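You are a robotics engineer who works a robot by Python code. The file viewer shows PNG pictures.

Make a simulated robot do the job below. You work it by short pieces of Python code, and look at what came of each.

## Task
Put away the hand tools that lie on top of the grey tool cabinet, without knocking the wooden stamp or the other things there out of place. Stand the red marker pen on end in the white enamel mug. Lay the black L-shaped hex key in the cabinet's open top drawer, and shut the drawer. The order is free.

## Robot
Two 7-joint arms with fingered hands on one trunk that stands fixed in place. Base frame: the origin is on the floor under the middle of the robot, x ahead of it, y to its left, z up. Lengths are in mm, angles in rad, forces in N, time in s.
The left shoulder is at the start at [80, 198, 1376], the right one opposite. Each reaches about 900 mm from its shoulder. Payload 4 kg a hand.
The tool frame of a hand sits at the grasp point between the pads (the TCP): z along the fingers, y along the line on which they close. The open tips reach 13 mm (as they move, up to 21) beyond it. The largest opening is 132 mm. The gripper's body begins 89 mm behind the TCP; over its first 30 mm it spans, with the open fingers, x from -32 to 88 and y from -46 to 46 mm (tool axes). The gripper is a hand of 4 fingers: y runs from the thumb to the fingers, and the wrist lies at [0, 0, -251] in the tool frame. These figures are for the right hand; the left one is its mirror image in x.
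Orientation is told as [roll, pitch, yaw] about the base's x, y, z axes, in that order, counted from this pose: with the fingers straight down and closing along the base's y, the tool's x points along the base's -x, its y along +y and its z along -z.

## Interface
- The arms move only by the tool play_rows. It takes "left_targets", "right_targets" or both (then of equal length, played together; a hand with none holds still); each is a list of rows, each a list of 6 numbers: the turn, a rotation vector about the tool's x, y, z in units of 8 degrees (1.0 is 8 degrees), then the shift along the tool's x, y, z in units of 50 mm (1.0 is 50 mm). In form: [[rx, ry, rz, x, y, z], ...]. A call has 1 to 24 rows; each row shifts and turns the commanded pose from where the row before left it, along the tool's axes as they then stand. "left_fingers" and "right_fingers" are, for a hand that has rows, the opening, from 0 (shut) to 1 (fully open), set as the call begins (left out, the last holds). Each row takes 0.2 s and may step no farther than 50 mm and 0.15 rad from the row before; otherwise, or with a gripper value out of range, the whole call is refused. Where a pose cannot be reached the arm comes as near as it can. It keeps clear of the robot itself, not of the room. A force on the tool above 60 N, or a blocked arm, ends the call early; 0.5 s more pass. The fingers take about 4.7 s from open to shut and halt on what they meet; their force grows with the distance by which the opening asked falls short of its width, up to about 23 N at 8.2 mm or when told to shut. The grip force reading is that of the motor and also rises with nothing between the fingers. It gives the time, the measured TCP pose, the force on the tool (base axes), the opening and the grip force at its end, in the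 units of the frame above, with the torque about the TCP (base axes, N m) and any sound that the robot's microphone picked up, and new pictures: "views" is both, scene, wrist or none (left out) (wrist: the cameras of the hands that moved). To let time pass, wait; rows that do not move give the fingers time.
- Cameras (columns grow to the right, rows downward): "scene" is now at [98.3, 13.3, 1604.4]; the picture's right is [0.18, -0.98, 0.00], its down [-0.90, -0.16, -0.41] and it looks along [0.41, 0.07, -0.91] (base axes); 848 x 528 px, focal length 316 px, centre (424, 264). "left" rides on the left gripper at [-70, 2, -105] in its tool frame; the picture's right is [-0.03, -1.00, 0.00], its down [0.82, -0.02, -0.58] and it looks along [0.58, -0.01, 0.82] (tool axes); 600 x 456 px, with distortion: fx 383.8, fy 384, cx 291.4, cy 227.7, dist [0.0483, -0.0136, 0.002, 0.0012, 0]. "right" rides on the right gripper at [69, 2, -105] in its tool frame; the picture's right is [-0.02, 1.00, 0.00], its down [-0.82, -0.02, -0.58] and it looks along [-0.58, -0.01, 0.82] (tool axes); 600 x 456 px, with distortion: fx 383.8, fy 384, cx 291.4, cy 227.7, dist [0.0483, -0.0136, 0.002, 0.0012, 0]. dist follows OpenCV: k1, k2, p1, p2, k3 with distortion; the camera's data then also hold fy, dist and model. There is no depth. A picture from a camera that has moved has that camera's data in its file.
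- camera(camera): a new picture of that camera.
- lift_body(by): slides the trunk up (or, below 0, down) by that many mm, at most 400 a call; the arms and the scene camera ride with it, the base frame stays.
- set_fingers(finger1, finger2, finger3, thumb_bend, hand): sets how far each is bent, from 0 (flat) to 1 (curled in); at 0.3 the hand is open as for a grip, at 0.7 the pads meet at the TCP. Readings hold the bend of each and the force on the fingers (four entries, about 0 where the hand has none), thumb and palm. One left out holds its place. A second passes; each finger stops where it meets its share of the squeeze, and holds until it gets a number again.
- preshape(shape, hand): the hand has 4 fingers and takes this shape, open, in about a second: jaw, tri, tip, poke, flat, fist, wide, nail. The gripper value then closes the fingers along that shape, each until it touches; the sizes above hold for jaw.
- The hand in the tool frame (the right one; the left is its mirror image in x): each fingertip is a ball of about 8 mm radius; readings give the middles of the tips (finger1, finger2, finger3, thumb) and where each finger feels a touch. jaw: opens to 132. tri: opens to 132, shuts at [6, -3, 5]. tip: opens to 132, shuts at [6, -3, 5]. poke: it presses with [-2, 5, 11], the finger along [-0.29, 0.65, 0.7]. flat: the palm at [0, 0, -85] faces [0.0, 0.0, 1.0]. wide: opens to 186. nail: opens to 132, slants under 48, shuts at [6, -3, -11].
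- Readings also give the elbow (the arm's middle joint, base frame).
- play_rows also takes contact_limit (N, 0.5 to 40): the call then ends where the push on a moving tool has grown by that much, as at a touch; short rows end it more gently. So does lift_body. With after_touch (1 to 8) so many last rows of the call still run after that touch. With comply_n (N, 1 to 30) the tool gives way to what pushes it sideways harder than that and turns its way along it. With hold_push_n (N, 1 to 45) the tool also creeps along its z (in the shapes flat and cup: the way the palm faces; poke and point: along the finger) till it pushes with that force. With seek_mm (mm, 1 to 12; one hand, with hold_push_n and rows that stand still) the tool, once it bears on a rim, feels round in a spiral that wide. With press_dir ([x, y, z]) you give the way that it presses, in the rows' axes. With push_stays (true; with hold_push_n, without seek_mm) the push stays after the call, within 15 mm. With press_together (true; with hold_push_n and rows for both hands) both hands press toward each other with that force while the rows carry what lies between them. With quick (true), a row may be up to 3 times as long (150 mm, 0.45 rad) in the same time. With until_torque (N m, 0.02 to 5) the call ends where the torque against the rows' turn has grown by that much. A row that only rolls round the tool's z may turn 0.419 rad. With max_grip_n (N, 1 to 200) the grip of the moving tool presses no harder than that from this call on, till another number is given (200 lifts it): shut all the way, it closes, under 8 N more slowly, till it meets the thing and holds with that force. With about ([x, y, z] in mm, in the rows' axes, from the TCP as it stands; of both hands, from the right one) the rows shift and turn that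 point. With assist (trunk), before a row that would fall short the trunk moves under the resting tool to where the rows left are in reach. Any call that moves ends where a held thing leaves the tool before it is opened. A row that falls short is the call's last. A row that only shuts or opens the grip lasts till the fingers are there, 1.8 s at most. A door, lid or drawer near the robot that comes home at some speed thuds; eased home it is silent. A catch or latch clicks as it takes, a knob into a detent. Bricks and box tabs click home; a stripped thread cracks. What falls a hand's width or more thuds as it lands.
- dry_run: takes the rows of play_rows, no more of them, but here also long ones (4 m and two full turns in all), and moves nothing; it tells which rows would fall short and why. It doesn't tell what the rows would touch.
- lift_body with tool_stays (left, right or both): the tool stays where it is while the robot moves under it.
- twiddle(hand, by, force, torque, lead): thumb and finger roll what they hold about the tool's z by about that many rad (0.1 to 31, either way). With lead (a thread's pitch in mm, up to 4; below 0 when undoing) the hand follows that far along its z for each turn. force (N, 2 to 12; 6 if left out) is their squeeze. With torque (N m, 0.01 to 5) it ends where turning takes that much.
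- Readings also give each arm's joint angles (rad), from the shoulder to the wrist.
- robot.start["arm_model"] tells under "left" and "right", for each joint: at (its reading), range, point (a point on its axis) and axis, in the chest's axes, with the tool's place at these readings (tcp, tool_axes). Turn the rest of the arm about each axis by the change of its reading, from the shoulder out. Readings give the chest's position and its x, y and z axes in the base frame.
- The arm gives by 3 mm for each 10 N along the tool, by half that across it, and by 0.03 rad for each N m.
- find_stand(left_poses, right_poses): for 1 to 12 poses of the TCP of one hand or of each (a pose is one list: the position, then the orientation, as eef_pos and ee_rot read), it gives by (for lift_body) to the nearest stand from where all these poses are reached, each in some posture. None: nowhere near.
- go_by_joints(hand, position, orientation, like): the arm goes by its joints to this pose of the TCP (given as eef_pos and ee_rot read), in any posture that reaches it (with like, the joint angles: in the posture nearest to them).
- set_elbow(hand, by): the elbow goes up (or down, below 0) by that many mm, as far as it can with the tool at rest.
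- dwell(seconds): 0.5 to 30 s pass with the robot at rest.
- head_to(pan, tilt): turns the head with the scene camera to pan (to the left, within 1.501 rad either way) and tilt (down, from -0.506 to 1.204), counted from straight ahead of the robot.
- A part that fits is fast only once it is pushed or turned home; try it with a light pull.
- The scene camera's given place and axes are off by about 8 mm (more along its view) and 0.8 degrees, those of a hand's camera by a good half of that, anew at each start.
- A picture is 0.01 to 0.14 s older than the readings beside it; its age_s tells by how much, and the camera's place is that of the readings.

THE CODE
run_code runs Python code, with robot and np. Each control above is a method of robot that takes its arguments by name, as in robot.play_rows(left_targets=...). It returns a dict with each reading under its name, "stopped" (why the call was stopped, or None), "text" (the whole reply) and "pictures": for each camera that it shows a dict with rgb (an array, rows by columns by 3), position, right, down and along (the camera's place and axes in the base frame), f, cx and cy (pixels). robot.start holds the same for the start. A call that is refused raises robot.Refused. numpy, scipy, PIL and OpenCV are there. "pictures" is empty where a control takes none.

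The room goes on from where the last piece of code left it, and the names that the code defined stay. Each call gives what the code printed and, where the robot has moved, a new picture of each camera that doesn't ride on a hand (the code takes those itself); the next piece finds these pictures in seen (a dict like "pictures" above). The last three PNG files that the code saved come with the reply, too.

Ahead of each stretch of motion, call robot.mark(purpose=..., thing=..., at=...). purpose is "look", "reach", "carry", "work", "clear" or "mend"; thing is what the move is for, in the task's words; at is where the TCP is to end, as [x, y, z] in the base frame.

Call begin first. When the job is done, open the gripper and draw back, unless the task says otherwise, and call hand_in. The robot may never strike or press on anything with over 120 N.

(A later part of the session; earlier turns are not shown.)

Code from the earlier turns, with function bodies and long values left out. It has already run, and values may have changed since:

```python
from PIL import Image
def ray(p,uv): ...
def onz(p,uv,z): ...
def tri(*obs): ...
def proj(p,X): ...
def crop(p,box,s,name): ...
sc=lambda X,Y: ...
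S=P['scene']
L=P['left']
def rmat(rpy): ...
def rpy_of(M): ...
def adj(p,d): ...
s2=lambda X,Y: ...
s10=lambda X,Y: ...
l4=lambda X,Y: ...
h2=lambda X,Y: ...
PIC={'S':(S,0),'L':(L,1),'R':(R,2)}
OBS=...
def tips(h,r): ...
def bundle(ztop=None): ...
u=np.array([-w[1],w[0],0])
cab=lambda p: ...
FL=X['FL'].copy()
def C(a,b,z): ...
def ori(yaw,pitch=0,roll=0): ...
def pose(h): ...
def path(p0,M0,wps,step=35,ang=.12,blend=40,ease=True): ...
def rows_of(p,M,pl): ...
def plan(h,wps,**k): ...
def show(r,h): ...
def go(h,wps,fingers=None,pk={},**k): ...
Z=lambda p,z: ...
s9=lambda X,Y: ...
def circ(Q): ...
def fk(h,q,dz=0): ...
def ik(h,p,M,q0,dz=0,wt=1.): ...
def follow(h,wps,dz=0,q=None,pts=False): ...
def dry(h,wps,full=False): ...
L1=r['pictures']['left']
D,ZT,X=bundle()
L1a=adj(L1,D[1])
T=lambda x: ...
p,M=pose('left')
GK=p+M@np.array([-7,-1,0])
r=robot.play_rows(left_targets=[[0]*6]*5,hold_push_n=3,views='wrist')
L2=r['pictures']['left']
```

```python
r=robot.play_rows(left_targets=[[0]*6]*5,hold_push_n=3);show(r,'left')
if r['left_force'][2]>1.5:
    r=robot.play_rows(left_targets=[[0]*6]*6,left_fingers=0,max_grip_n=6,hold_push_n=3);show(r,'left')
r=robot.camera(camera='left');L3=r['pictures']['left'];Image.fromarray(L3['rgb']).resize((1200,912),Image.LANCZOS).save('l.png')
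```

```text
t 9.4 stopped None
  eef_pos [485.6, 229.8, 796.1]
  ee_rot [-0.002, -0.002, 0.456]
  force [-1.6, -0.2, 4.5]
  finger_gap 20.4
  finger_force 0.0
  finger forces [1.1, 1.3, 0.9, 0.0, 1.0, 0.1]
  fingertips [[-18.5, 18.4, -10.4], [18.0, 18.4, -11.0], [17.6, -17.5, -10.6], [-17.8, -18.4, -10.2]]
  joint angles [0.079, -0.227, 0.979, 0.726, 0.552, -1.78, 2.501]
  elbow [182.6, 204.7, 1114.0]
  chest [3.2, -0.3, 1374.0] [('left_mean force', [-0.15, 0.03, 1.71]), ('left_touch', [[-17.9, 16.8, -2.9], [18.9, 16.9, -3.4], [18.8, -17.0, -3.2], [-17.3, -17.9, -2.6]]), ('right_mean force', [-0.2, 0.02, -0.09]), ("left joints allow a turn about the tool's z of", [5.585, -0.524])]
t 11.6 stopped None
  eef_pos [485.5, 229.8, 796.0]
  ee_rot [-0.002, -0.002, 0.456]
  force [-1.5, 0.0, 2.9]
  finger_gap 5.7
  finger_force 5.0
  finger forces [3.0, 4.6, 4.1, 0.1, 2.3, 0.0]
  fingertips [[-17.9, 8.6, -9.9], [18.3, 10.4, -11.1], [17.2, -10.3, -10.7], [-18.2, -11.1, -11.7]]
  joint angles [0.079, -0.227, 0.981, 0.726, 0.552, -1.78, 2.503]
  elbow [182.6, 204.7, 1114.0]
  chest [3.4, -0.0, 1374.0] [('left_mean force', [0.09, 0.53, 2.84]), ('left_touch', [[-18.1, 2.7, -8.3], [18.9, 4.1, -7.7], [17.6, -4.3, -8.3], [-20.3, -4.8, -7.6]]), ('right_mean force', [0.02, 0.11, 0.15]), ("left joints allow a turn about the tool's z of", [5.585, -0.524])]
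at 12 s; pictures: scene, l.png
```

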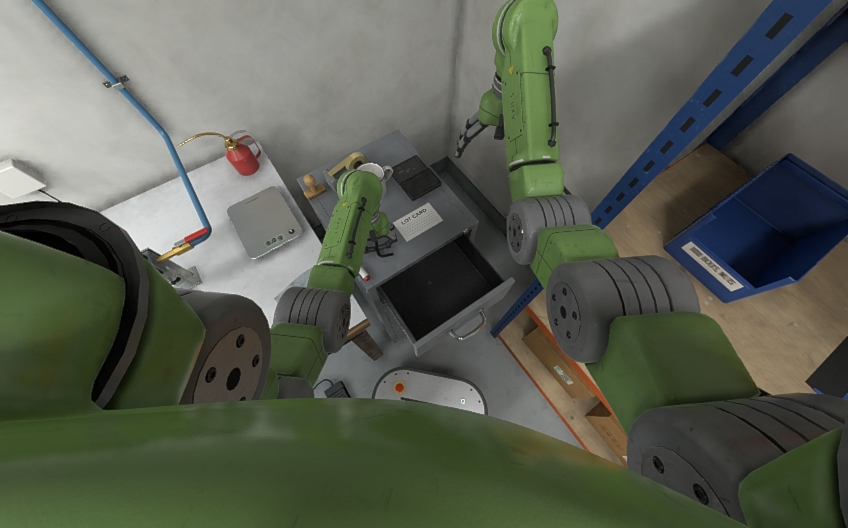

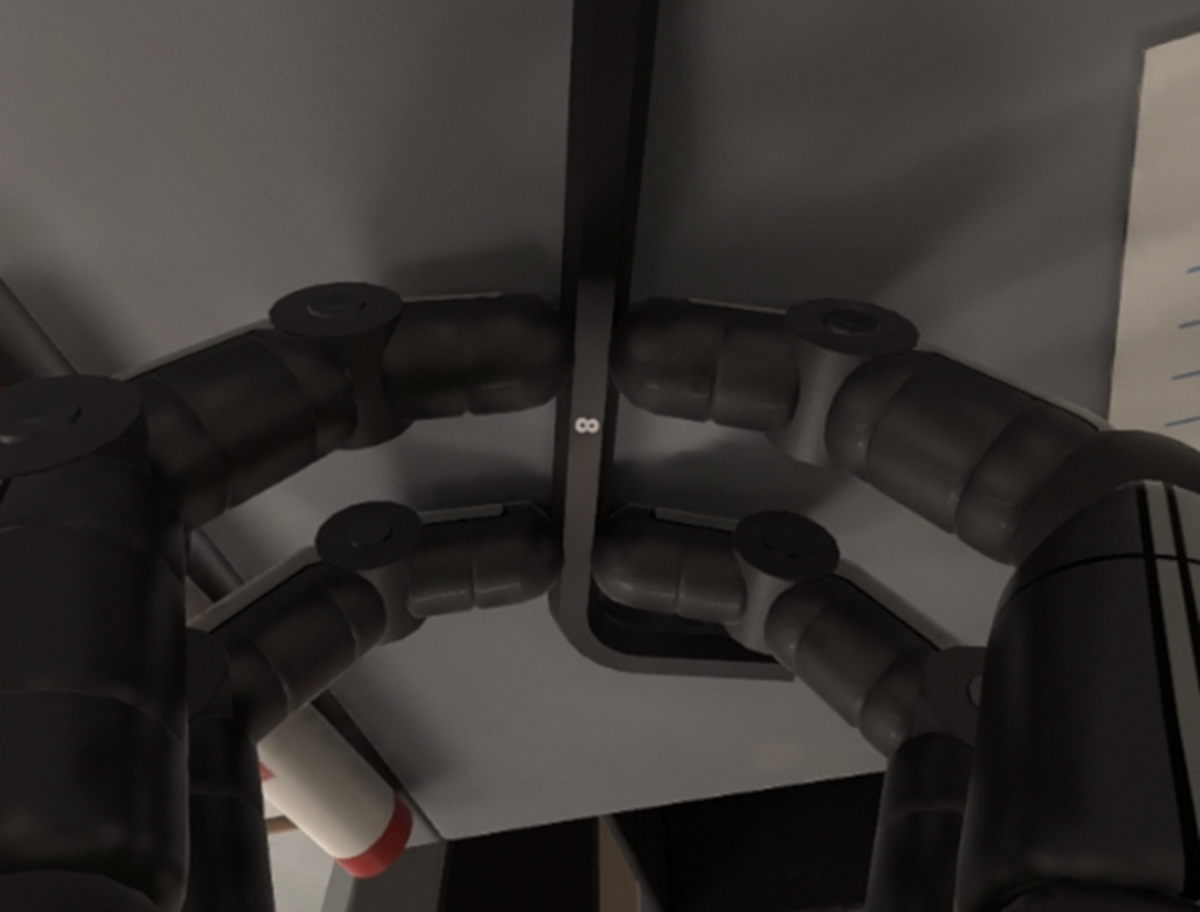

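```python
DROP=C(-94,160,635)
robot.mark(purpose='carry',thing='black L-shaped hex key',at=[float(x) for x in DROP])
r=robot.play_rows(left_targets=[[0,0,0,0,0,-.16]]*5,views='wrist');show(r,'left')
L4=r['pictures']['left'];Image.fromarray(L4['rgb']).resize((1200,912),Image.LANCZOS).save('l.png')
```

```text
t 13.0 stopped None
  eef_pos [485.5, 229.9, 835.5]
  ee_rot [-0.002, -0.002, 0.454]
  force [-0.5, -0.7, -0.9]
  finger_gap 4.9
  finger_force 6.0
  finger forces [2.9, 4.1, 4.7, 0.0, 2.1, 0.0]
  fingertips [[-17.5, 8.1, -11.6], [17.7, 9.6, -11.2], [17.2, -10.3, -10.7], [-17.8, -11.0, -11.8]]
  joint angles [0.075, -0.297, 1.107, 0.759, 0.611, -1.906, 2.566]
  elbow [176.0, 202.9, 1125.5]
  chest [3.8, 0.2, 1374.6] [('left_touch', [[-15.3, 2.8, -5.9], [20.3, 2.3, -5.6], [15.9, -4.0, -6.7], [-20.5, -5.5, -8.1]]), ("left joints allow a turn about the tool's z of", [5.76, -0.524])]
at 13 s; pictures: scene, l.png
```

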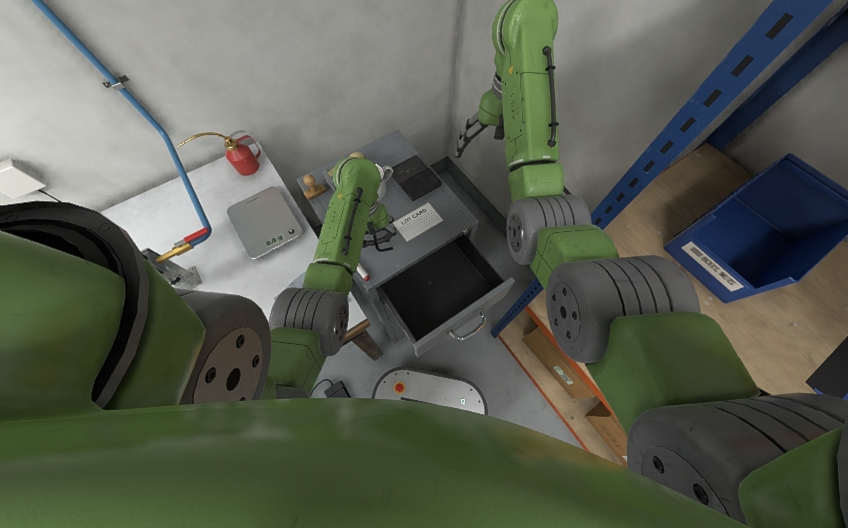

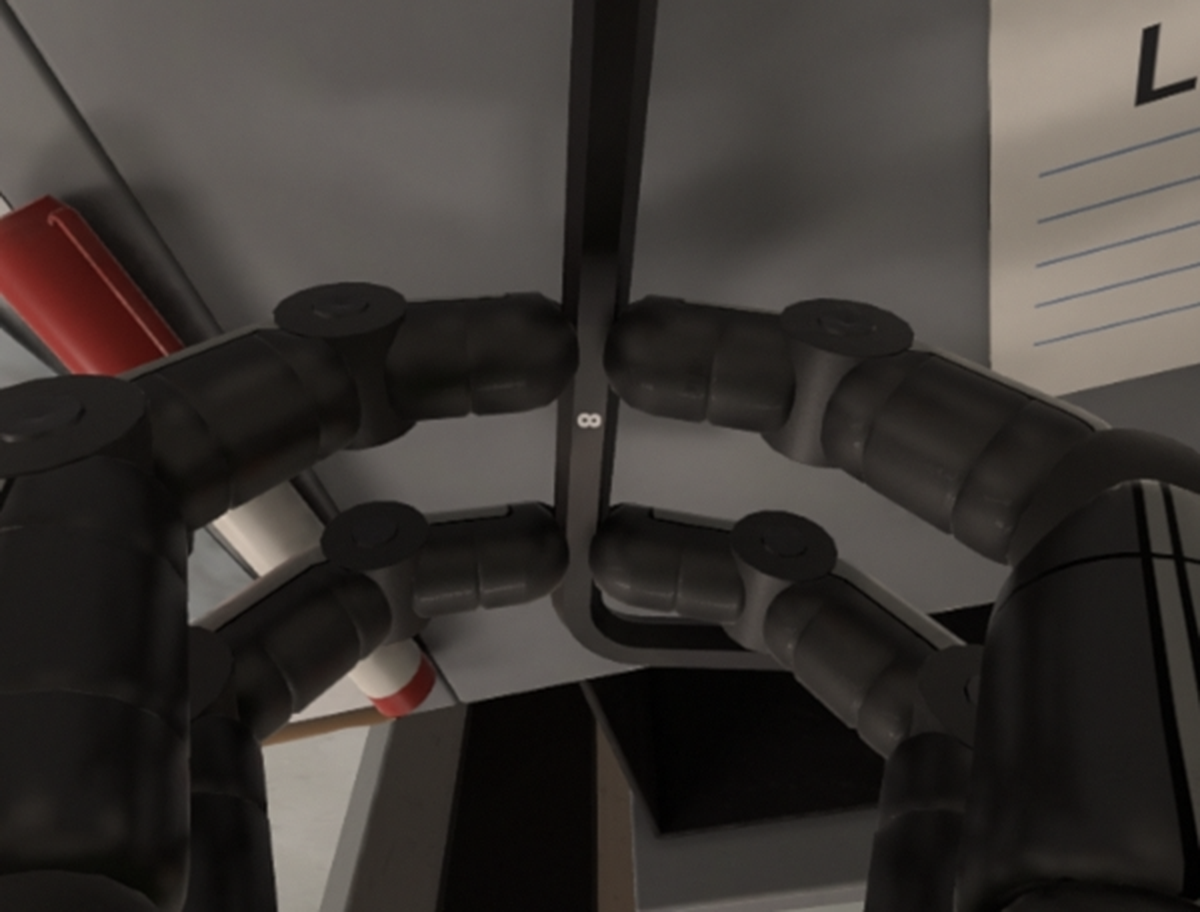

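```python
PIC['L2']=(L2,1);PIC['L4']=(L4,1)
OBS['hexdot']=(8,OBS['hexdot'][1]+[('L2',h2(589,411))])
OBS['line1']=(0,[('L1',h2(943,73)),('L2',h2(1178,260)),('L4',h2(1039,176))])
OBS['line4']=(0,[('L1',h2(946,184)),('L2',h2(1157,412)),('L4',h2(1035,307))])
OBS['seam']=(0,[('L',l4(541,700)),('L2',h2(447,826)),('L4',h2(463,703)),('S',s10(500,857))])
OBS['FL']=(0,OBS['FL'][1]+[('L4',h2(371,725))])
OBS['capend']=(10,OBS['capend'][1]+[('L4',h2(13,212))])
D,ZT,X=bundle(799.5)
Sa=adj(S,D[0]);La,L1a,L2a,L4a=[adj(q,D[1]) for q in (L,L1,L2,L4)]
def onu(p,uv,a):
    o,d=ray(p,uv);return o+d*(a-(o-FL)@u)/(d@u)
print(cab(X['dFLin']))
for q,a in [(L1a,(655,722)),(L4a,(660,833))]:print(cab(onu(q,h2(*a),-186)))
print(cab(tri((L1a,h2(655,722)),(L4a,h2(660,833)))[0]))
for n,q in (('a',L1),('b',L4)):
    Image.fromarray((255*(q['rgb'][230:456,260:500]/255.)**.45).astype(np.uint8)).resize((960,904),Image.LANCZOS).save(n+'.png')
```

```text
cost 126.39238353016475 60 ztop 799.7815021952046 0.9119016325518935
[[-0.004 -0.001 -0.009 -6.323  2.897  1.298]
 [-0.003 -0.006 -0.003  0.325  0.96   4.071]
 [ 0.001 -0.002  0.001 -0.306  0.291  1.032]]
hexc [450.8 209.7 803.5] [1.6 1.4 1.3]
hexs [463.4 173.1 804.2] [1.7 1.6 1.4]
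hexdot [492.4 232.1 807.8] [1.5 1.3 1.2]
FL [348.3 223.5 800.2] [1.8 1.6 1. ]
logo [405.8 257.2 817.4] [1.8 1.6 1.4]
cardT [656.  109.4 799.8] [2.1 1.8 1. ]
cardR [601.6  55.7 799.8] [2.  1.8 1. ]
spot [659.6  52.5 799.9] [2.1 1.8 1. ]
FR [616.4 -48.9 799.7] [2.1 1.9 1. ]
table [282.2 211.1 749.4] [2.1 2.  2.6]
cloth [417.  392.7 751.2] [1.9 1.8 2.9]
cloth2 [324.  265.9 746.9] [2.1 1.9 2.6]
cloth3 [197.8 355.4 750.5] [2.4 2.3 2.8]
roomcorner [1514.3  139.6   85.6] [83.5 11.7 91.3]
cardB [507.8 144.6 799.9] [1.5 1.5 1. ]
capend [463.  323.7 808.5] [1.5 1.3 1.2]
dFLin [234.3  71.5 772.7] [2.2 2.2 1.9]
line1 [546.2 172.3 800. ] [1.4 1.4 1. ]
line4 [528.5 154.6 799.9] [1.4 1.4 1. ]
seam [365.4 204.7 799.1] [1.8 1.6 1. ]
[-188.038   27.454  -27.082]
[-188.4     40.957  -59.275]
[-188.4     40.25   -60.636]
[-195.649   39.115  -64.625]
at 13 s; pictures: a.png, b.png
```

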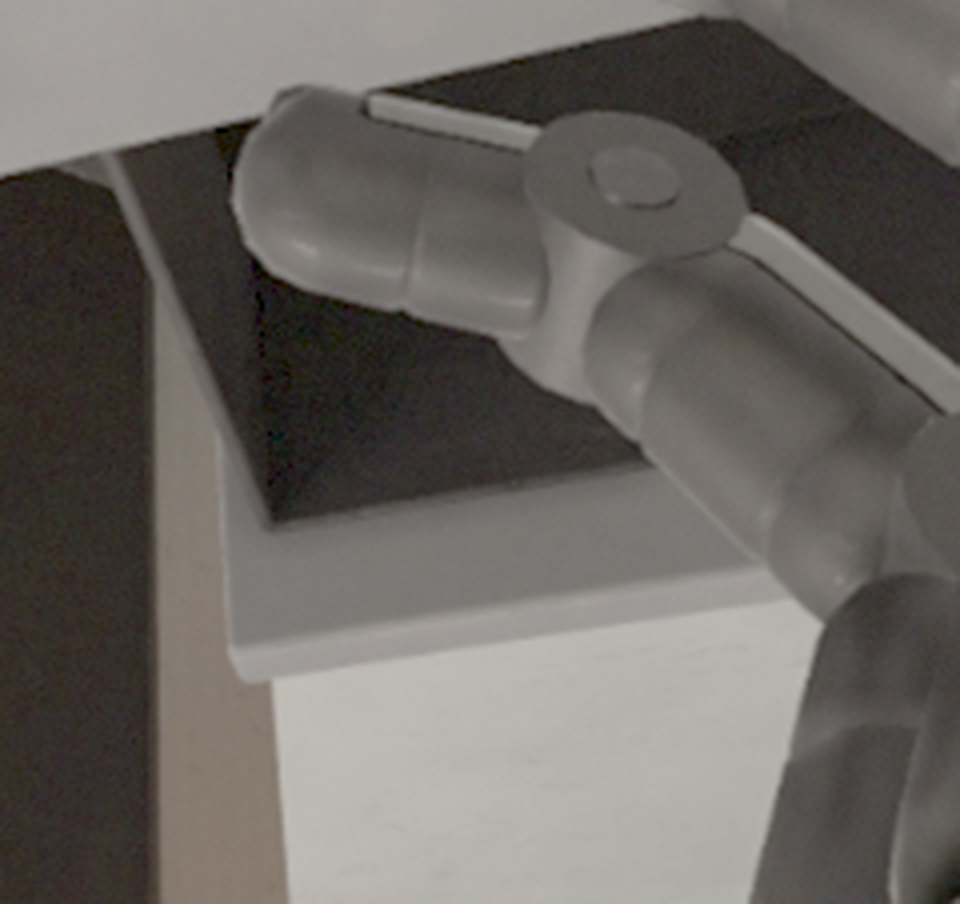

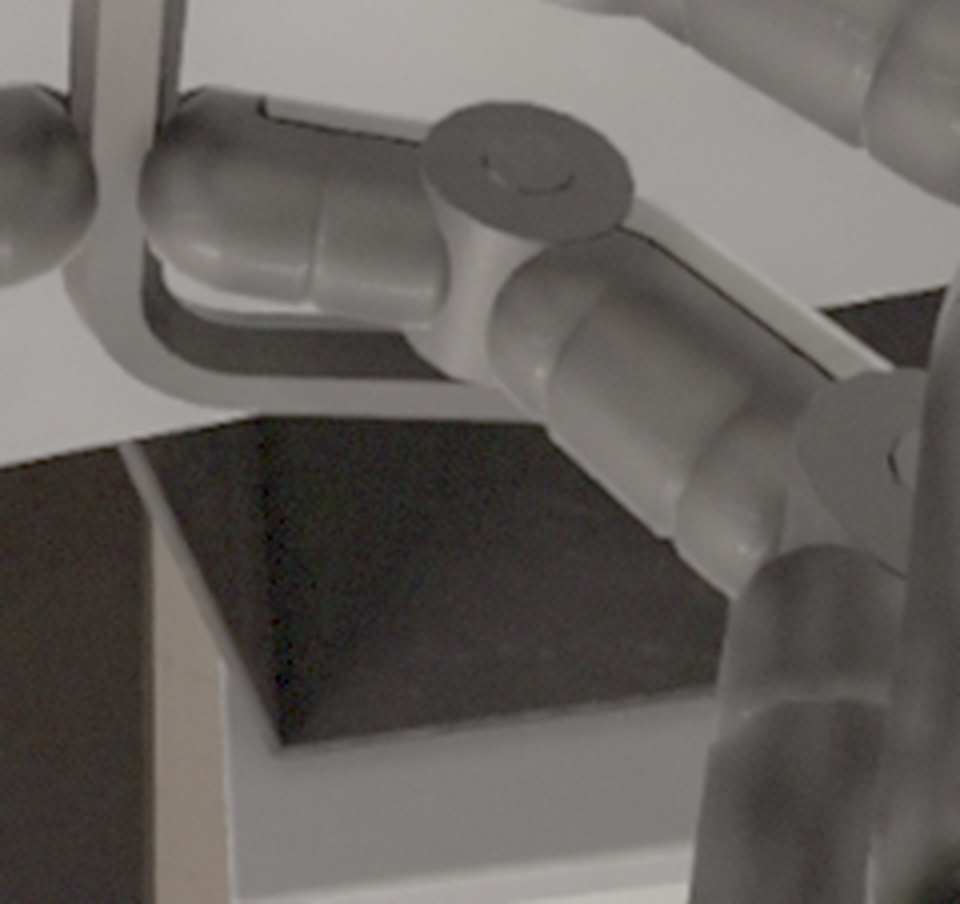

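```python
OBS['FL']=(0,OBS['FL'][1][:2])
import io,contextlib
with contextlib.redirect_stdout(io.StringIO()) as f: D,ZT,X=bundle(799.5)
print(f.getvalue()[:260])
Sa=adj(S,D[0]);La,L1a,L2a,L4a=[adj(q,D[1]) for q in (L,L1,L2,L4)]
fl=[onu(L1a,a,-184) for a in [(442.5,266),(472.5,256.7)]];print(fl)
zf=float(np.clip(np.mean([q[2] for q in fl]),635,700))
r=go('left',[(C(-85,158,836),ori(-40)),(C(-93,160,770),ori(-42)),(C(-93,160,zf+20),ori(-42))],pk=dict(step=24,ang=.11,blend=35),views='wrist')
L5=r['pictures']['left'];Image.fromarray((255*(L5['rgb']/255.)**.6).astype(np.uint8)).resize((1200,912),Image.LANCZOS).save('l.png')
```

```text
cost 91.48576434838357 58 ztop 799.6860085449218 0.9123307060324883
[[-0.003 -0.003 -0.01  -4.968  3.129  1.038]
 [-0.005 -0.005 -0.002 -0.684  0.436  2.951]
 [ 0.    -0.002  0.001 -0.161  0.412  1.002]]
hexc [450.8 210.4 803.6] [1.6 1.5 1.3]
hexs [463.6 173.2
[array([349.479, -42.117, 641.105]), array([374.694, -67.489, 635.988])]
rows 19
t 17.3 stopped None
  eef_pos [393.9, 42.7, 659.5]
  ee_rot [0.002, 0.005, -0.726]
  force [0.5, 0.1, -0.2]
  finger_gap 5.0
  finger_force 6.1
  finger forces [2.8, 4.3, 5.2, 0.0, 2.1, 0.0]
  fingertips [[-17.5, 8.1, -11.6], [17.7, 9.6, -11.2], [17.2, -10.3, -10.7], [-17.8, -11.0, -11.8]]
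  joint angles [-0.466, -0.127, 0.593, 0.672, 0.375, -1.346, 1.689]
  elbow [155.8, 159.7, 1075.2]
  chest [4.5, 0.5, 1372.9] [('left_touch', [[-15.8, 2.2, -5.7], [20.3, 2.1, -6.6], [16.1, -4.0, -5.9], [-19.1, -5.1, -8.1]]), ("left joints allow a turn about the tool's z of", [4.712, -1.396])]
at 17 s; pictures: scene, l.png
```

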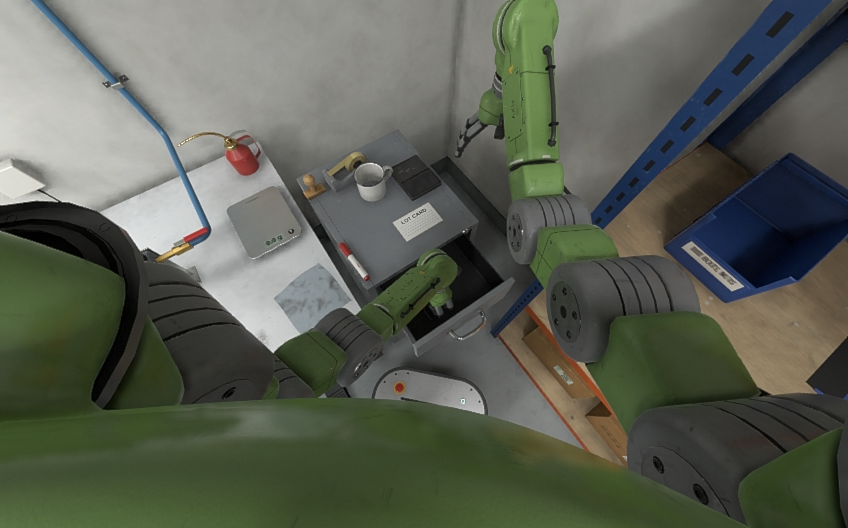

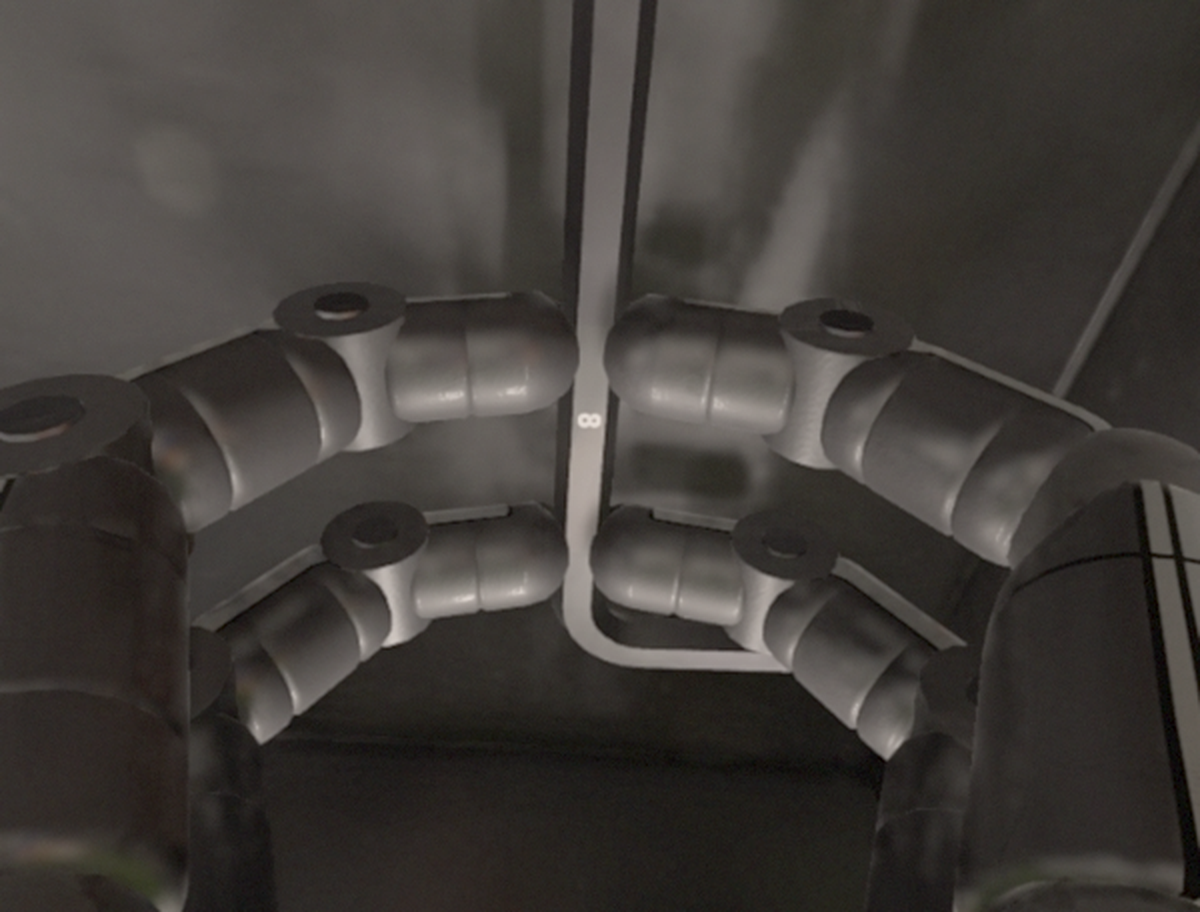

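```python
L5a=adj(L5,D[1]);print(tri((Sa,sc(640,691)),(L5a,h2(173,172))))
r=robot.play_rows(left_targets=[[0,0,0,0,0,.1]]*3+[[0,0,0,0,0,.05]]*14,contact_limit=2.5,views='wrist');show(r,'left')
L6=r['pictures']['left'];Image.fromarray((255*(L6['rgb']/255.)**.6).astype(np.uint8)).resize((1200,912),Image.LANCZOS).save('l.png')
```

```text
(array([460.916,  67.452, 639.414]), [0.9, 0.9])
t 19.2 stopped stopped in row 7 (left hand): the force on the tool changed by as much as was asked; the commanded pose now lies on the row's line, as far along as the tool got
  eef_pos [393.8, 41.0, 636.6]
  ee_rot [0.002, 0.003, -0.737]
  force [0.3, -0.3, 0.6]
  finger_gap 5.0
  finger_force 6.1
  finger forces [3.1, 4.7, 5.8, 0.0, 2.5, 0.0]
  fingertips [[-18.5, 8.3, -11.3], [17.7, 9.6, -11.2], [17.2, -10.3, -10.7], [-17.8, -11.0, -11.8]]
  joint angles [-0.468, -0.035, 0.496, 0.599, 0.342, -1.246, 1.649]
  elbow [170.8, 153.2, 1069.6]
  chest [4.6, 0.5, 1372.9] [('left_touch', [[-16.6, 1.8, -7.3], [20.4, 3.1, -6.2], [15.8, -4.0, -6.1], [-18.3, -4.8, -7.6]]), ("left joints allow a turn about the tool's z of", [4.538, -1.396]), ('stopped in row 7 (left hand)', "the force on the tool changed by as much as was asked; the commanded pose now lies on the row's line, as far along as the tool got")]
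at 19 s; pictures: scene, l.png
```

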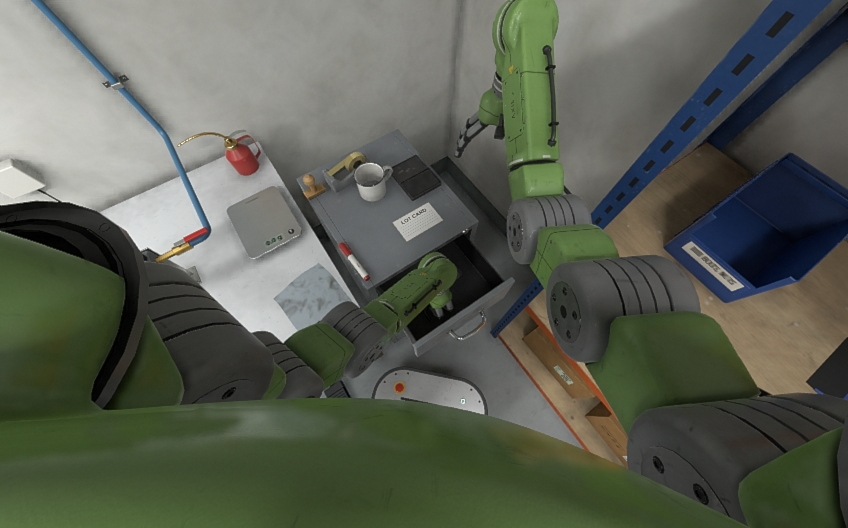

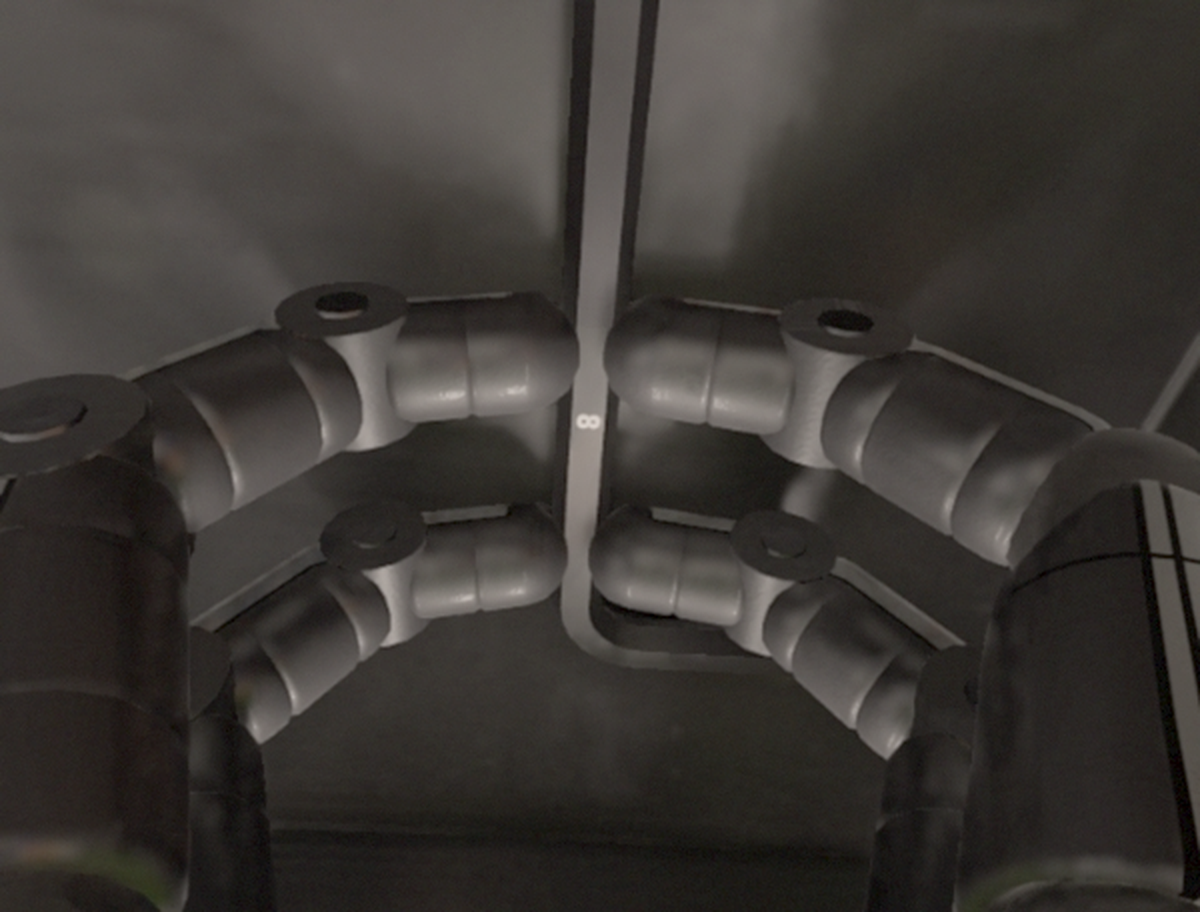

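```python
p,M=pose('left')
robot.mark(purpose='clear',thing='black L-shaped hex key',at=[float(p[0]),float(p[1]),790.])
r=robot.play_rows(left_targets=[[0]*6],left_fingers=20/132);show(r,'left')
r=go('left',[(Z(p,790),M)],pk=dict(step=35),views='wrist')
L7=r['pictures']['left'];Image.fromarray((255*(L7['rgb']/255.)**.6).astype(np.uint8)).resize((1200,912),Image.LANCZOS).save('l.png')
for ww,rol in [(82,25),(82,15),(190,45),(295,25)]:
    Mp=ori(-45,0,rol);print(ww,rol)
    wp=[(C(-110,ww*.2+128,820),ori(-45)),(C(-270,ww,820),Mp),(C(-270,ww,695),Mp),(C(-150,ww,695),Mp),(C(-40,ww,695),Mp)]
    dry('left',wp);follow('left',wp,pts=True)
```

```text
t 20.6 stopped None
  eef_pos [393.6, 41.0, 638.8]
  ee_rot [0.001, 0.003, -0.737]
  force [0.5, 0.3, 0.6]
  finger_gap 19.8
  finger_force 0.0
  finger forces [0.0, 0.0, 0.0, 0.1, 0.0, 0.0]
  fingertips [[-18.2, 17.3, -11.4], [18.2, 17.9, -10.4], [17.8, -17.8, -11.2], [-17.6, -18.6, -10.7]]
  joint angles [-0.469, -0.035, 0.497, 0.599, 0.342, -1.25, 1.651]
  elbow [170.8, 153.2, 1069.6]
  chest [4.4, 0.5, 1372.9] [('left_mean force', [0.0, -0.1, 0.38]), ('right_mean force', [0.02, 0.05, 0.15]), ("left joints allow a turn about the tool's z of", [4.538, -1.396])]
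rows 6
t 22.3 stopped None
  eef_pos [392.3, 39.4, 789.6]
  ee_rot [0.002, 0.002, -0.736]
  force [-0.5, 0.0, -0.1]
  finger_gap 19.5
  finger_force 0.1
  finger forces [0.1, 0.0, 0.1, 0.0, 0.1, 0.1]
  fingertips [[-19.1, 18.3, -9.5], [18.2, 17.9, -10.4], [17.8, -17.8, -11.2], [-18.0, -17.4, -9.9]]
  joint angles [-0.473, -0.463, 1.037, 0.918, 0.56, -1.803, 1.871]
  elbow [120.1, 174.2, 1099.4]
  chest [4.0, 0.6, 1372.9] [("left joints allow a turn about the tool's z of", [4.887, -1.222])]
82 25
every row is in reach
[372.  40. 820.] [-0.49 -0.58  1.14  1.01  0.61 -1.9   1.89] err 0.0 dq 0.12 [  -2.  240. 1233.] [ 103.  184. 1109.] [ 189.  138. 1073.] [ 372.   40. 1071.]
[215. -28. 820.] [-1.38 -0.7   1.22  0.94  0.36 -2.11  2.88] err 0.0 dq 0.23 [  59.  303. 1245.] [  81.  190. 1118.] [ 100.   99. 1071.] [ 139. -103. 1048.]
[215. -28. 695.] [-1.38 -0.38  0.83  0.7   0.15 -1.69  2.78] err 0.0 dq 0.11 [  68.  258. 1217.] [  88.  155. 1081.] [ 103.   82. 1008.] [ 139. -104.  923.]
[300.  56. 695.] [-0.98 -0.55  0.84  0.87 -0.   -1.52  2.37] err 0.0 dq 0.12 [  31.  269. 1230.] [  77.  201. 1079.] [ 119.  139. 1007.] [225. -19. 923.]
[378. 134. 695.] [-0.56 -0.52  0.8   0.9  -0.11 -1.31  1.91] err 0.0 dq 0.12 [   9.  241. 1228.] [  76.  199. 1076.] [ 141.  159. 1004.] [303.  59. 923.]
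82 15
every row is in reach
[372.  40. 820.] [-0.49 -0.58  1.14  1.01  0.61 -1.9   1.89] err 0.0 dq 0.12 [  -2.  240. 1233.] [ 103.  184. 1109.] [ 189.  138. 1073.] [ 372.   40. 1071.]
[215. -28. 820.] [-1.26 -0.8   1.24  1.06  0.42 -1.98  2.7 ] err 0.0 dq 0.19 [  43.  311. 1256.] [  75.  213. 1120.] [ 104.  122. 1077.] [ 169.  -74. 1063.]
[215. -28. 695.] [-1.26 -0.5   0.88  0.82  0.23 -1.58  2.58] err 0.0 dq 0.1 [  55.  273. 1226.] [  85.  183. 1083.] [ 109.  109. 1014.] [169. -74. 938.]
[300.  56. 695.] [-0.82 -0.6   0.86  0.94  0.14 -1.45  2.12] err 0.0 dq 0.12 [  15.  266. 1235.] [  69.  209. 1082.] [ 122.  152. 1013.] [254.  10. 938.]
[378. 134. 695.] [-0.41 -0.52  0.81  0.92  0.11 -1.34  1.68] err 0.0 dq 0.12 [   4.  230. 1227.] [  81.  197. 1077.] [ 153.  165. 1009.] [332.  88. 938.]
190 45
left hand would fall short: row 3, 4 (row 3: the arm is stretched; short by 25.0 mm and 0.0 rad; another posture of the arm reaches the last pose; with assist the robot looks for a place from which th
[387.  25. 820.] [-0.51 -0.49  1.12  0.94  0.61 -1.9   1.91] err 0.0 dq 0.1 [  10.  236. 1225.] [ 121.  174. 1110.] [ 206.  126. 1073.] [ 387.   25. 1071.]
[ 291. -105.  820.] [-1.37  0.03  0.8   0.45  0.12 -2.18  2.96] err 0.0 dq 0.18 [  81.  192. 1205.] [ 110.   46. 1119.] [ 126.  -35. 1057.] [ 165. -231.  998.]
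[ 291. -105.  695.] [-1.37  0.71 -0.21  0.33 -0.16 -1.62  2.95] err 13.0 dq 0.35 [ 102.   89. 1246.] [ 124.  -21. 1116.] [ 134.  -68. 1024.] [ 164. -219.  884.]
[376. -20. 695.] [-1.11  0.38 -0.1   0.72 -0.25 -1.65  2.69] err 5.0 dq 0.16 [ 108.  141. 1217.] [ 144.   68. 1066.] [172.  11. 984.] [ 250. -146.  873.]
[454.  57. 695.] [-0.82  0.28 -0.07  0.85 -0.42 -1.47  2.4 ] err 0.0 dq 0.08 [ 112.  163. 1212.] [ 159.  112. 1055.] [205.  63. 975.] [328. -69. 873.]
295 25
left hand would fall short: row 3, 4, 5 (row 3: the arm is stretched; short by 35.0 mm and 0.0 rad; the last pose is in reach with the trunk moved by -100.0 mm; with assist the robot looks for a place
[402.  10. 820.] [-0.53 -0.4   1.09  0.88  0.61 -1.89  1.92] err 0.0 dq 0.05 [  23.  230. 1219.] [ 139.  163. 1111.] [ 223.  114. 1074.] [ 402.   10. 1071.]
[ 365. -179.  820.] [-1.14  0.29  0.66  0.42  0.18 -1.86  2.56] err 0.0 dq 0.2 [ 100.  153. 1212.] [ 167.   10. 1144.] [ 204.  -70. 1089.] [ 290. -255. 1048.]
[ 365. -179.  695.] [-1.13  0.83 -0.21  0.33 -0.08 -1.3   2.51] err 19.8 dq 0.49 [ 133.   85. 1260.] [ 186.  -30. 1144.] [ 211.  -82. 1057.] [ 283. -235.  936.]
[450. -95. 695.] [-0.89  0.81 -0.21  0.33 -0.18 -1.21  2.3 ] err 14.2 dq 0.06 [ 156.  102. 1257.] [ 234.    6. 1138.] [ 269.  -38. 1050.] [ 373. -167.  925.]
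[528. -17. 695.] [-0.66  0.81 -0.21  0.33 -0.25 -1.09  2.07] err 4.6 dq 0.06 [ 176.  122. 1257.] [ 274.   47. 1138.] [ 318.   12. 1051.] [449. -89. 926.]
at 22 s; pictures: scene, l.png
```

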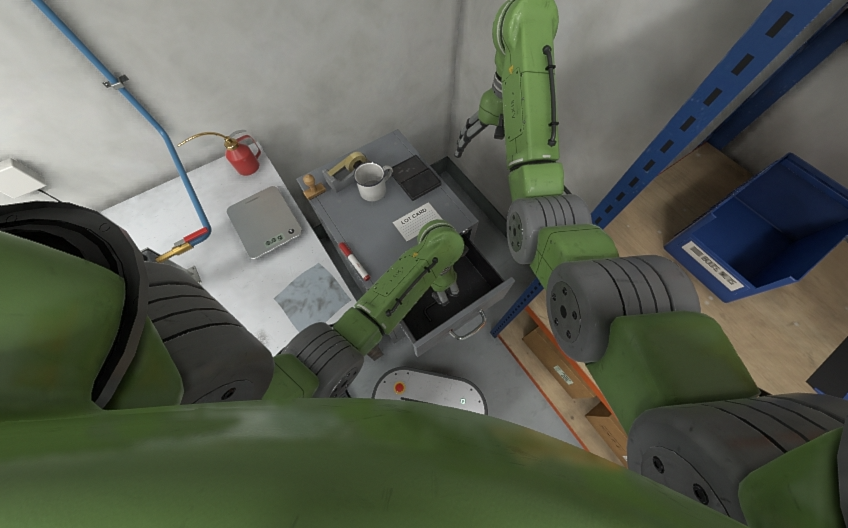

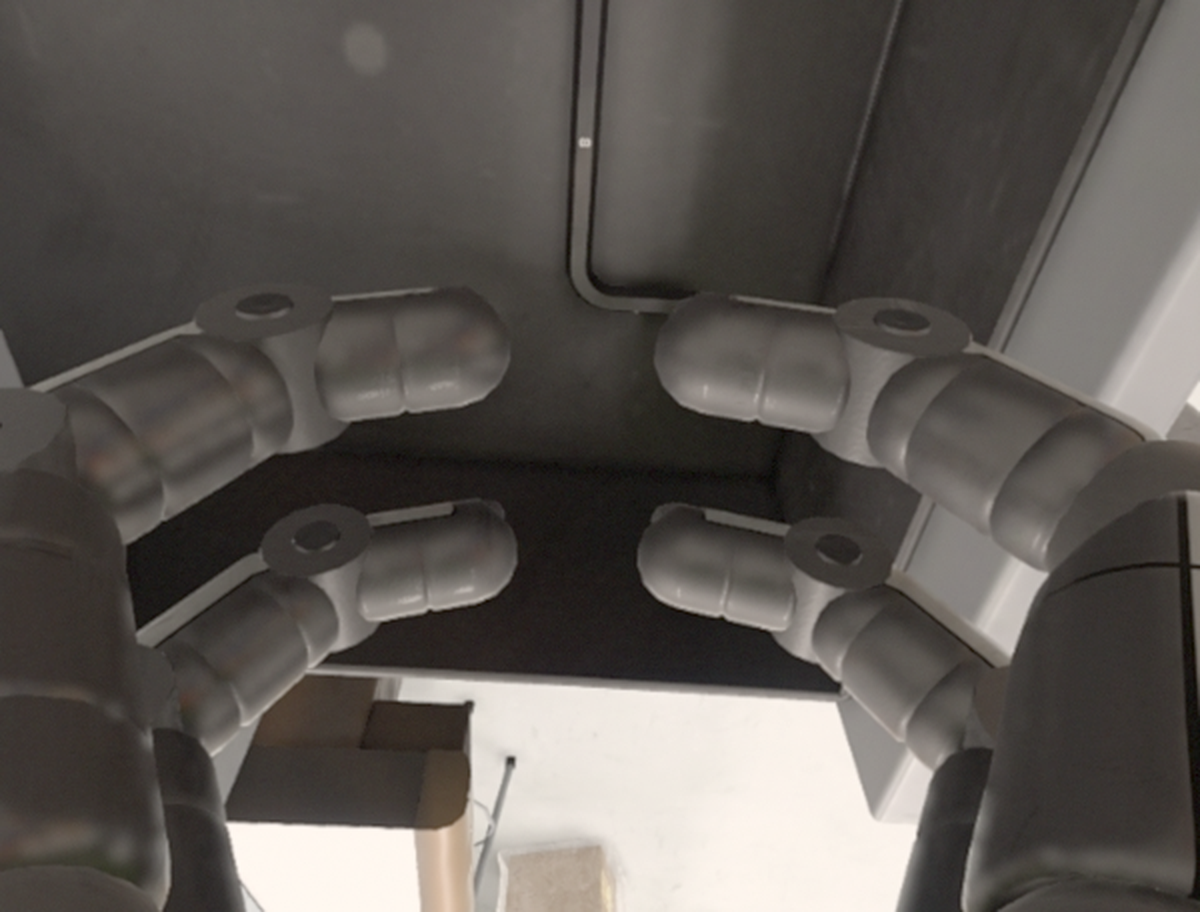

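```python
Mp=ori(-45,0,18)
wp=[(C(-125,148,822),ori(-43,0,3)),(C(-278,82,815),Mp),(C(-274,82,740),Mp),(C(-268,82,690),Mp)]
rows=plan('left',wp,step=30,blend=35)
t=robot.dry_run(left_targets=rows)['text'];print(len(rows),t)
if t.startswith('every'):
    robot.mark(purpose='reach',thing="cabinet's open top drawer",at=[float(x) for x in wp[-1][0]])
    r=robot.play_rows(left_targets=rows,views='wrist');show(r,'left');print(cab(pose('left')[0]))
    L8=r['pictures']['left'];Image.fromarray((255*(L8['rgb']/255.)**.7).astype(np.uint8)).resize((1200,912),Image.LANCZOS).save('l.png')
```

```text
13 every row is in reach
left fingertips at the last pose, as now bent (base frame): [[241.0, -28.0, 704.0], [215.0, -3.0, 705.0], [191.0, -27.0, 694.0], [217.0, -52.0, 693.0]]
t 25.3 stopped None
  eef_pos [217.7, -24.5, 691.0]
  ee_rot [0.312, 0.001, -0.779]
  force [-0.4, 0.2, -0.1]
  finger_gap 19.5
  finger_force 0.0
  finger forces [0.1, 0.1, 0.0, 0.0, 0.1, 0.0]
  fingertips [[-19.1, 18.3, -9.5], [18.2, 17.9, -10.4], [17.8, -17.8, -11.2], [-18.0, -17.4, -9.9]]
  joint angles [-1.286, -0.468, 0.855, 0.785, 0.194, -1.597, 2.641]
  elbow [84.4, 178.6, 1081.9]
  chest [2.8, -1.7, 1372.5] [("left joints allow a turn about the tool's z of", [5.585, -0.349])]
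[-265.819   80.768 -108.686]
at 25 s; pictures: scene, l.png
```

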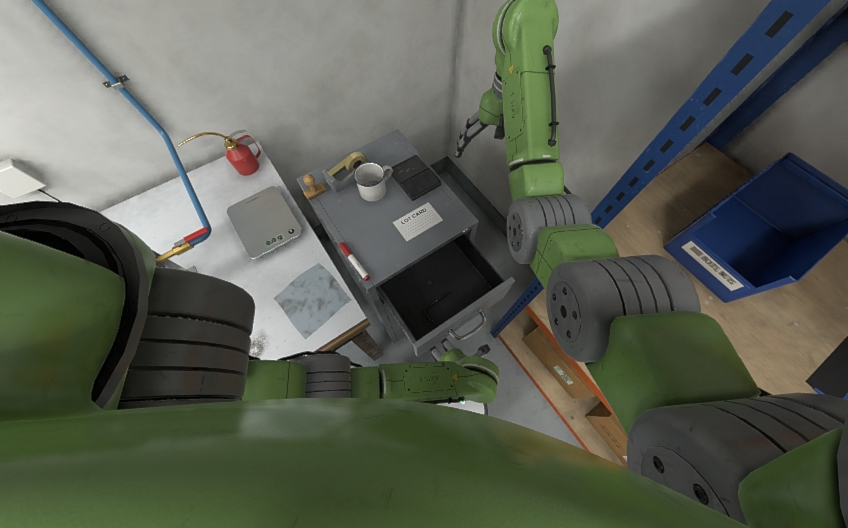

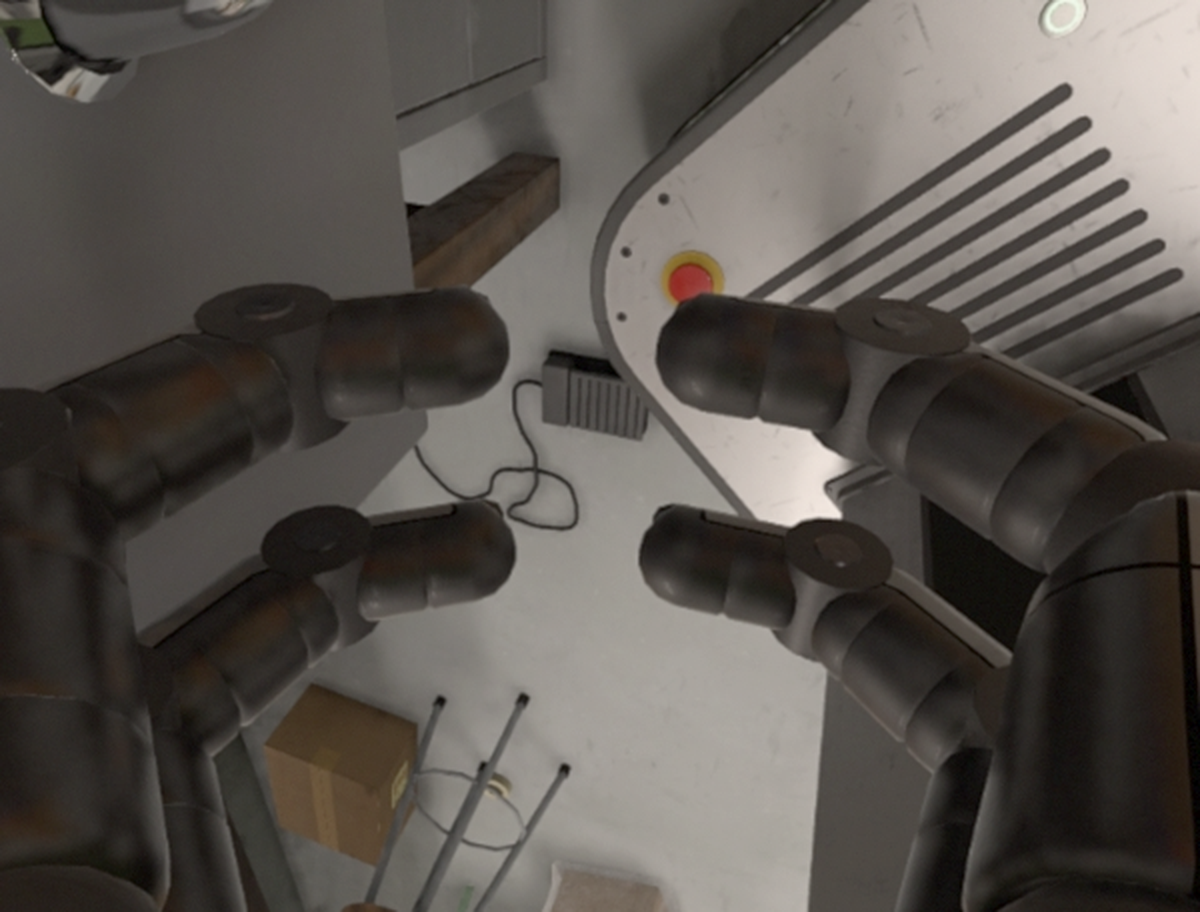

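```python
robot.mark(purpose='work',thing="cabinet's open top drawer",at=[float(x) for x in C(-50,81,691)])
p,M=pose('left');d=M.T@u
line=lambda d,steps:[[0,0,0]+[float(x) for x in d*s/50] for s in steps]
r=robot.play_rows(left_targets=line(d,[7,8,10,14,17,18,18,18,18,16,12,9,6]));show(r,'left');print(cab(pose('left')[0]))
if r['stopped'] is None:
    r=robot.play_rows(left_targets=line(d,[5]*5+[3]*10),contact_limit=10,views='wrist');show(r,'left');print(cab(pose('left')[0]))
    L9=r['pictures']['left'];Image.fromarray((255*(L9['rgb']/255.)**.7).astype(np.uint8)).resize((1200,912),Image.LANCZOS).save('l.png')
crop(robot.camera(camera='scene')['pictures']['scene'],(270,110,540,370),4,'s.png')
```

```text
t 28.3 stopped None
  eef_pos [339.8, 94.8, 689.3]
  ee_rot [0.32, -0.001, -0.781]
  force [-3.0, -1.8, 0.9]
  finger_gap 20.3
  finger_force 0.1
  finger forces [3.8, 0.0, 0.0, 0.0, 0.0, 0.0]
  fingertips [[-18.1, 19.3, -11.3], [18.2, 17.9, -10.4], [17.8, -17.8, -11.2], [-18.0, -17.4, -9.9]]
  joint angles [-0.663, -0.56, 0.824, 0.918, 0.042, -1.375, 1.977]
  elbow [72.0, 205.2, 1080.4]
  chest [2.3, -1.5, 1372.5] [('left_touch', [[-17.5, 64.8, -44.2], None, None, None]), ("left joints allow a turn about the tool's z of", [4.887, -1.047])]
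[ -95.118   82.219 -110.386]
t 31.7 stopped stopped in row 14 (left hand): the force on the tool changed by as much as was asked; the commanded pose now lies on the row's line, as far along as the tool got
  eef_pos [371.8, 126.4, 690.6]
  ee_rot [0.322, 0.001, -0.781]
  force [-1.1, -2.3, -0.1]
  finger_gap 19.5
  finger_force 0.1
  finger forces [2.0, 1.0, 0.0, 0.0, 0.1, 0.0]
  fingertips [[-17.5, 18.5, -11.3], [18.2, 17.9, -10.4], [17.8, -17.8, -11.2], [-18.0, -17.4, -9.9]]
  joint angles [-0.501, -0.525, 0.806, 0.909, 0.028, -1.325, 1.801]
  elbow [76.9, 197.7, 1076.6]
  chest [3.0, -1.2, 1372.5] [('left_touch', [[-17.4, 64.6, -43.9], [17.1, 64.5, -43.8], None, None]), ("left joints allow a turn about the tool's z of", [4.712, -1.222]), ('heard', 'click'), ('stopped in row 14 (left hand)', "the force on the tool changed by as much as was asked; the commanded pose now lies on the row's line, as far along as the tool got")]
[ -50.145   82.362 -109.086]
at 32 s; pictures: scene, l.png, s.png
```

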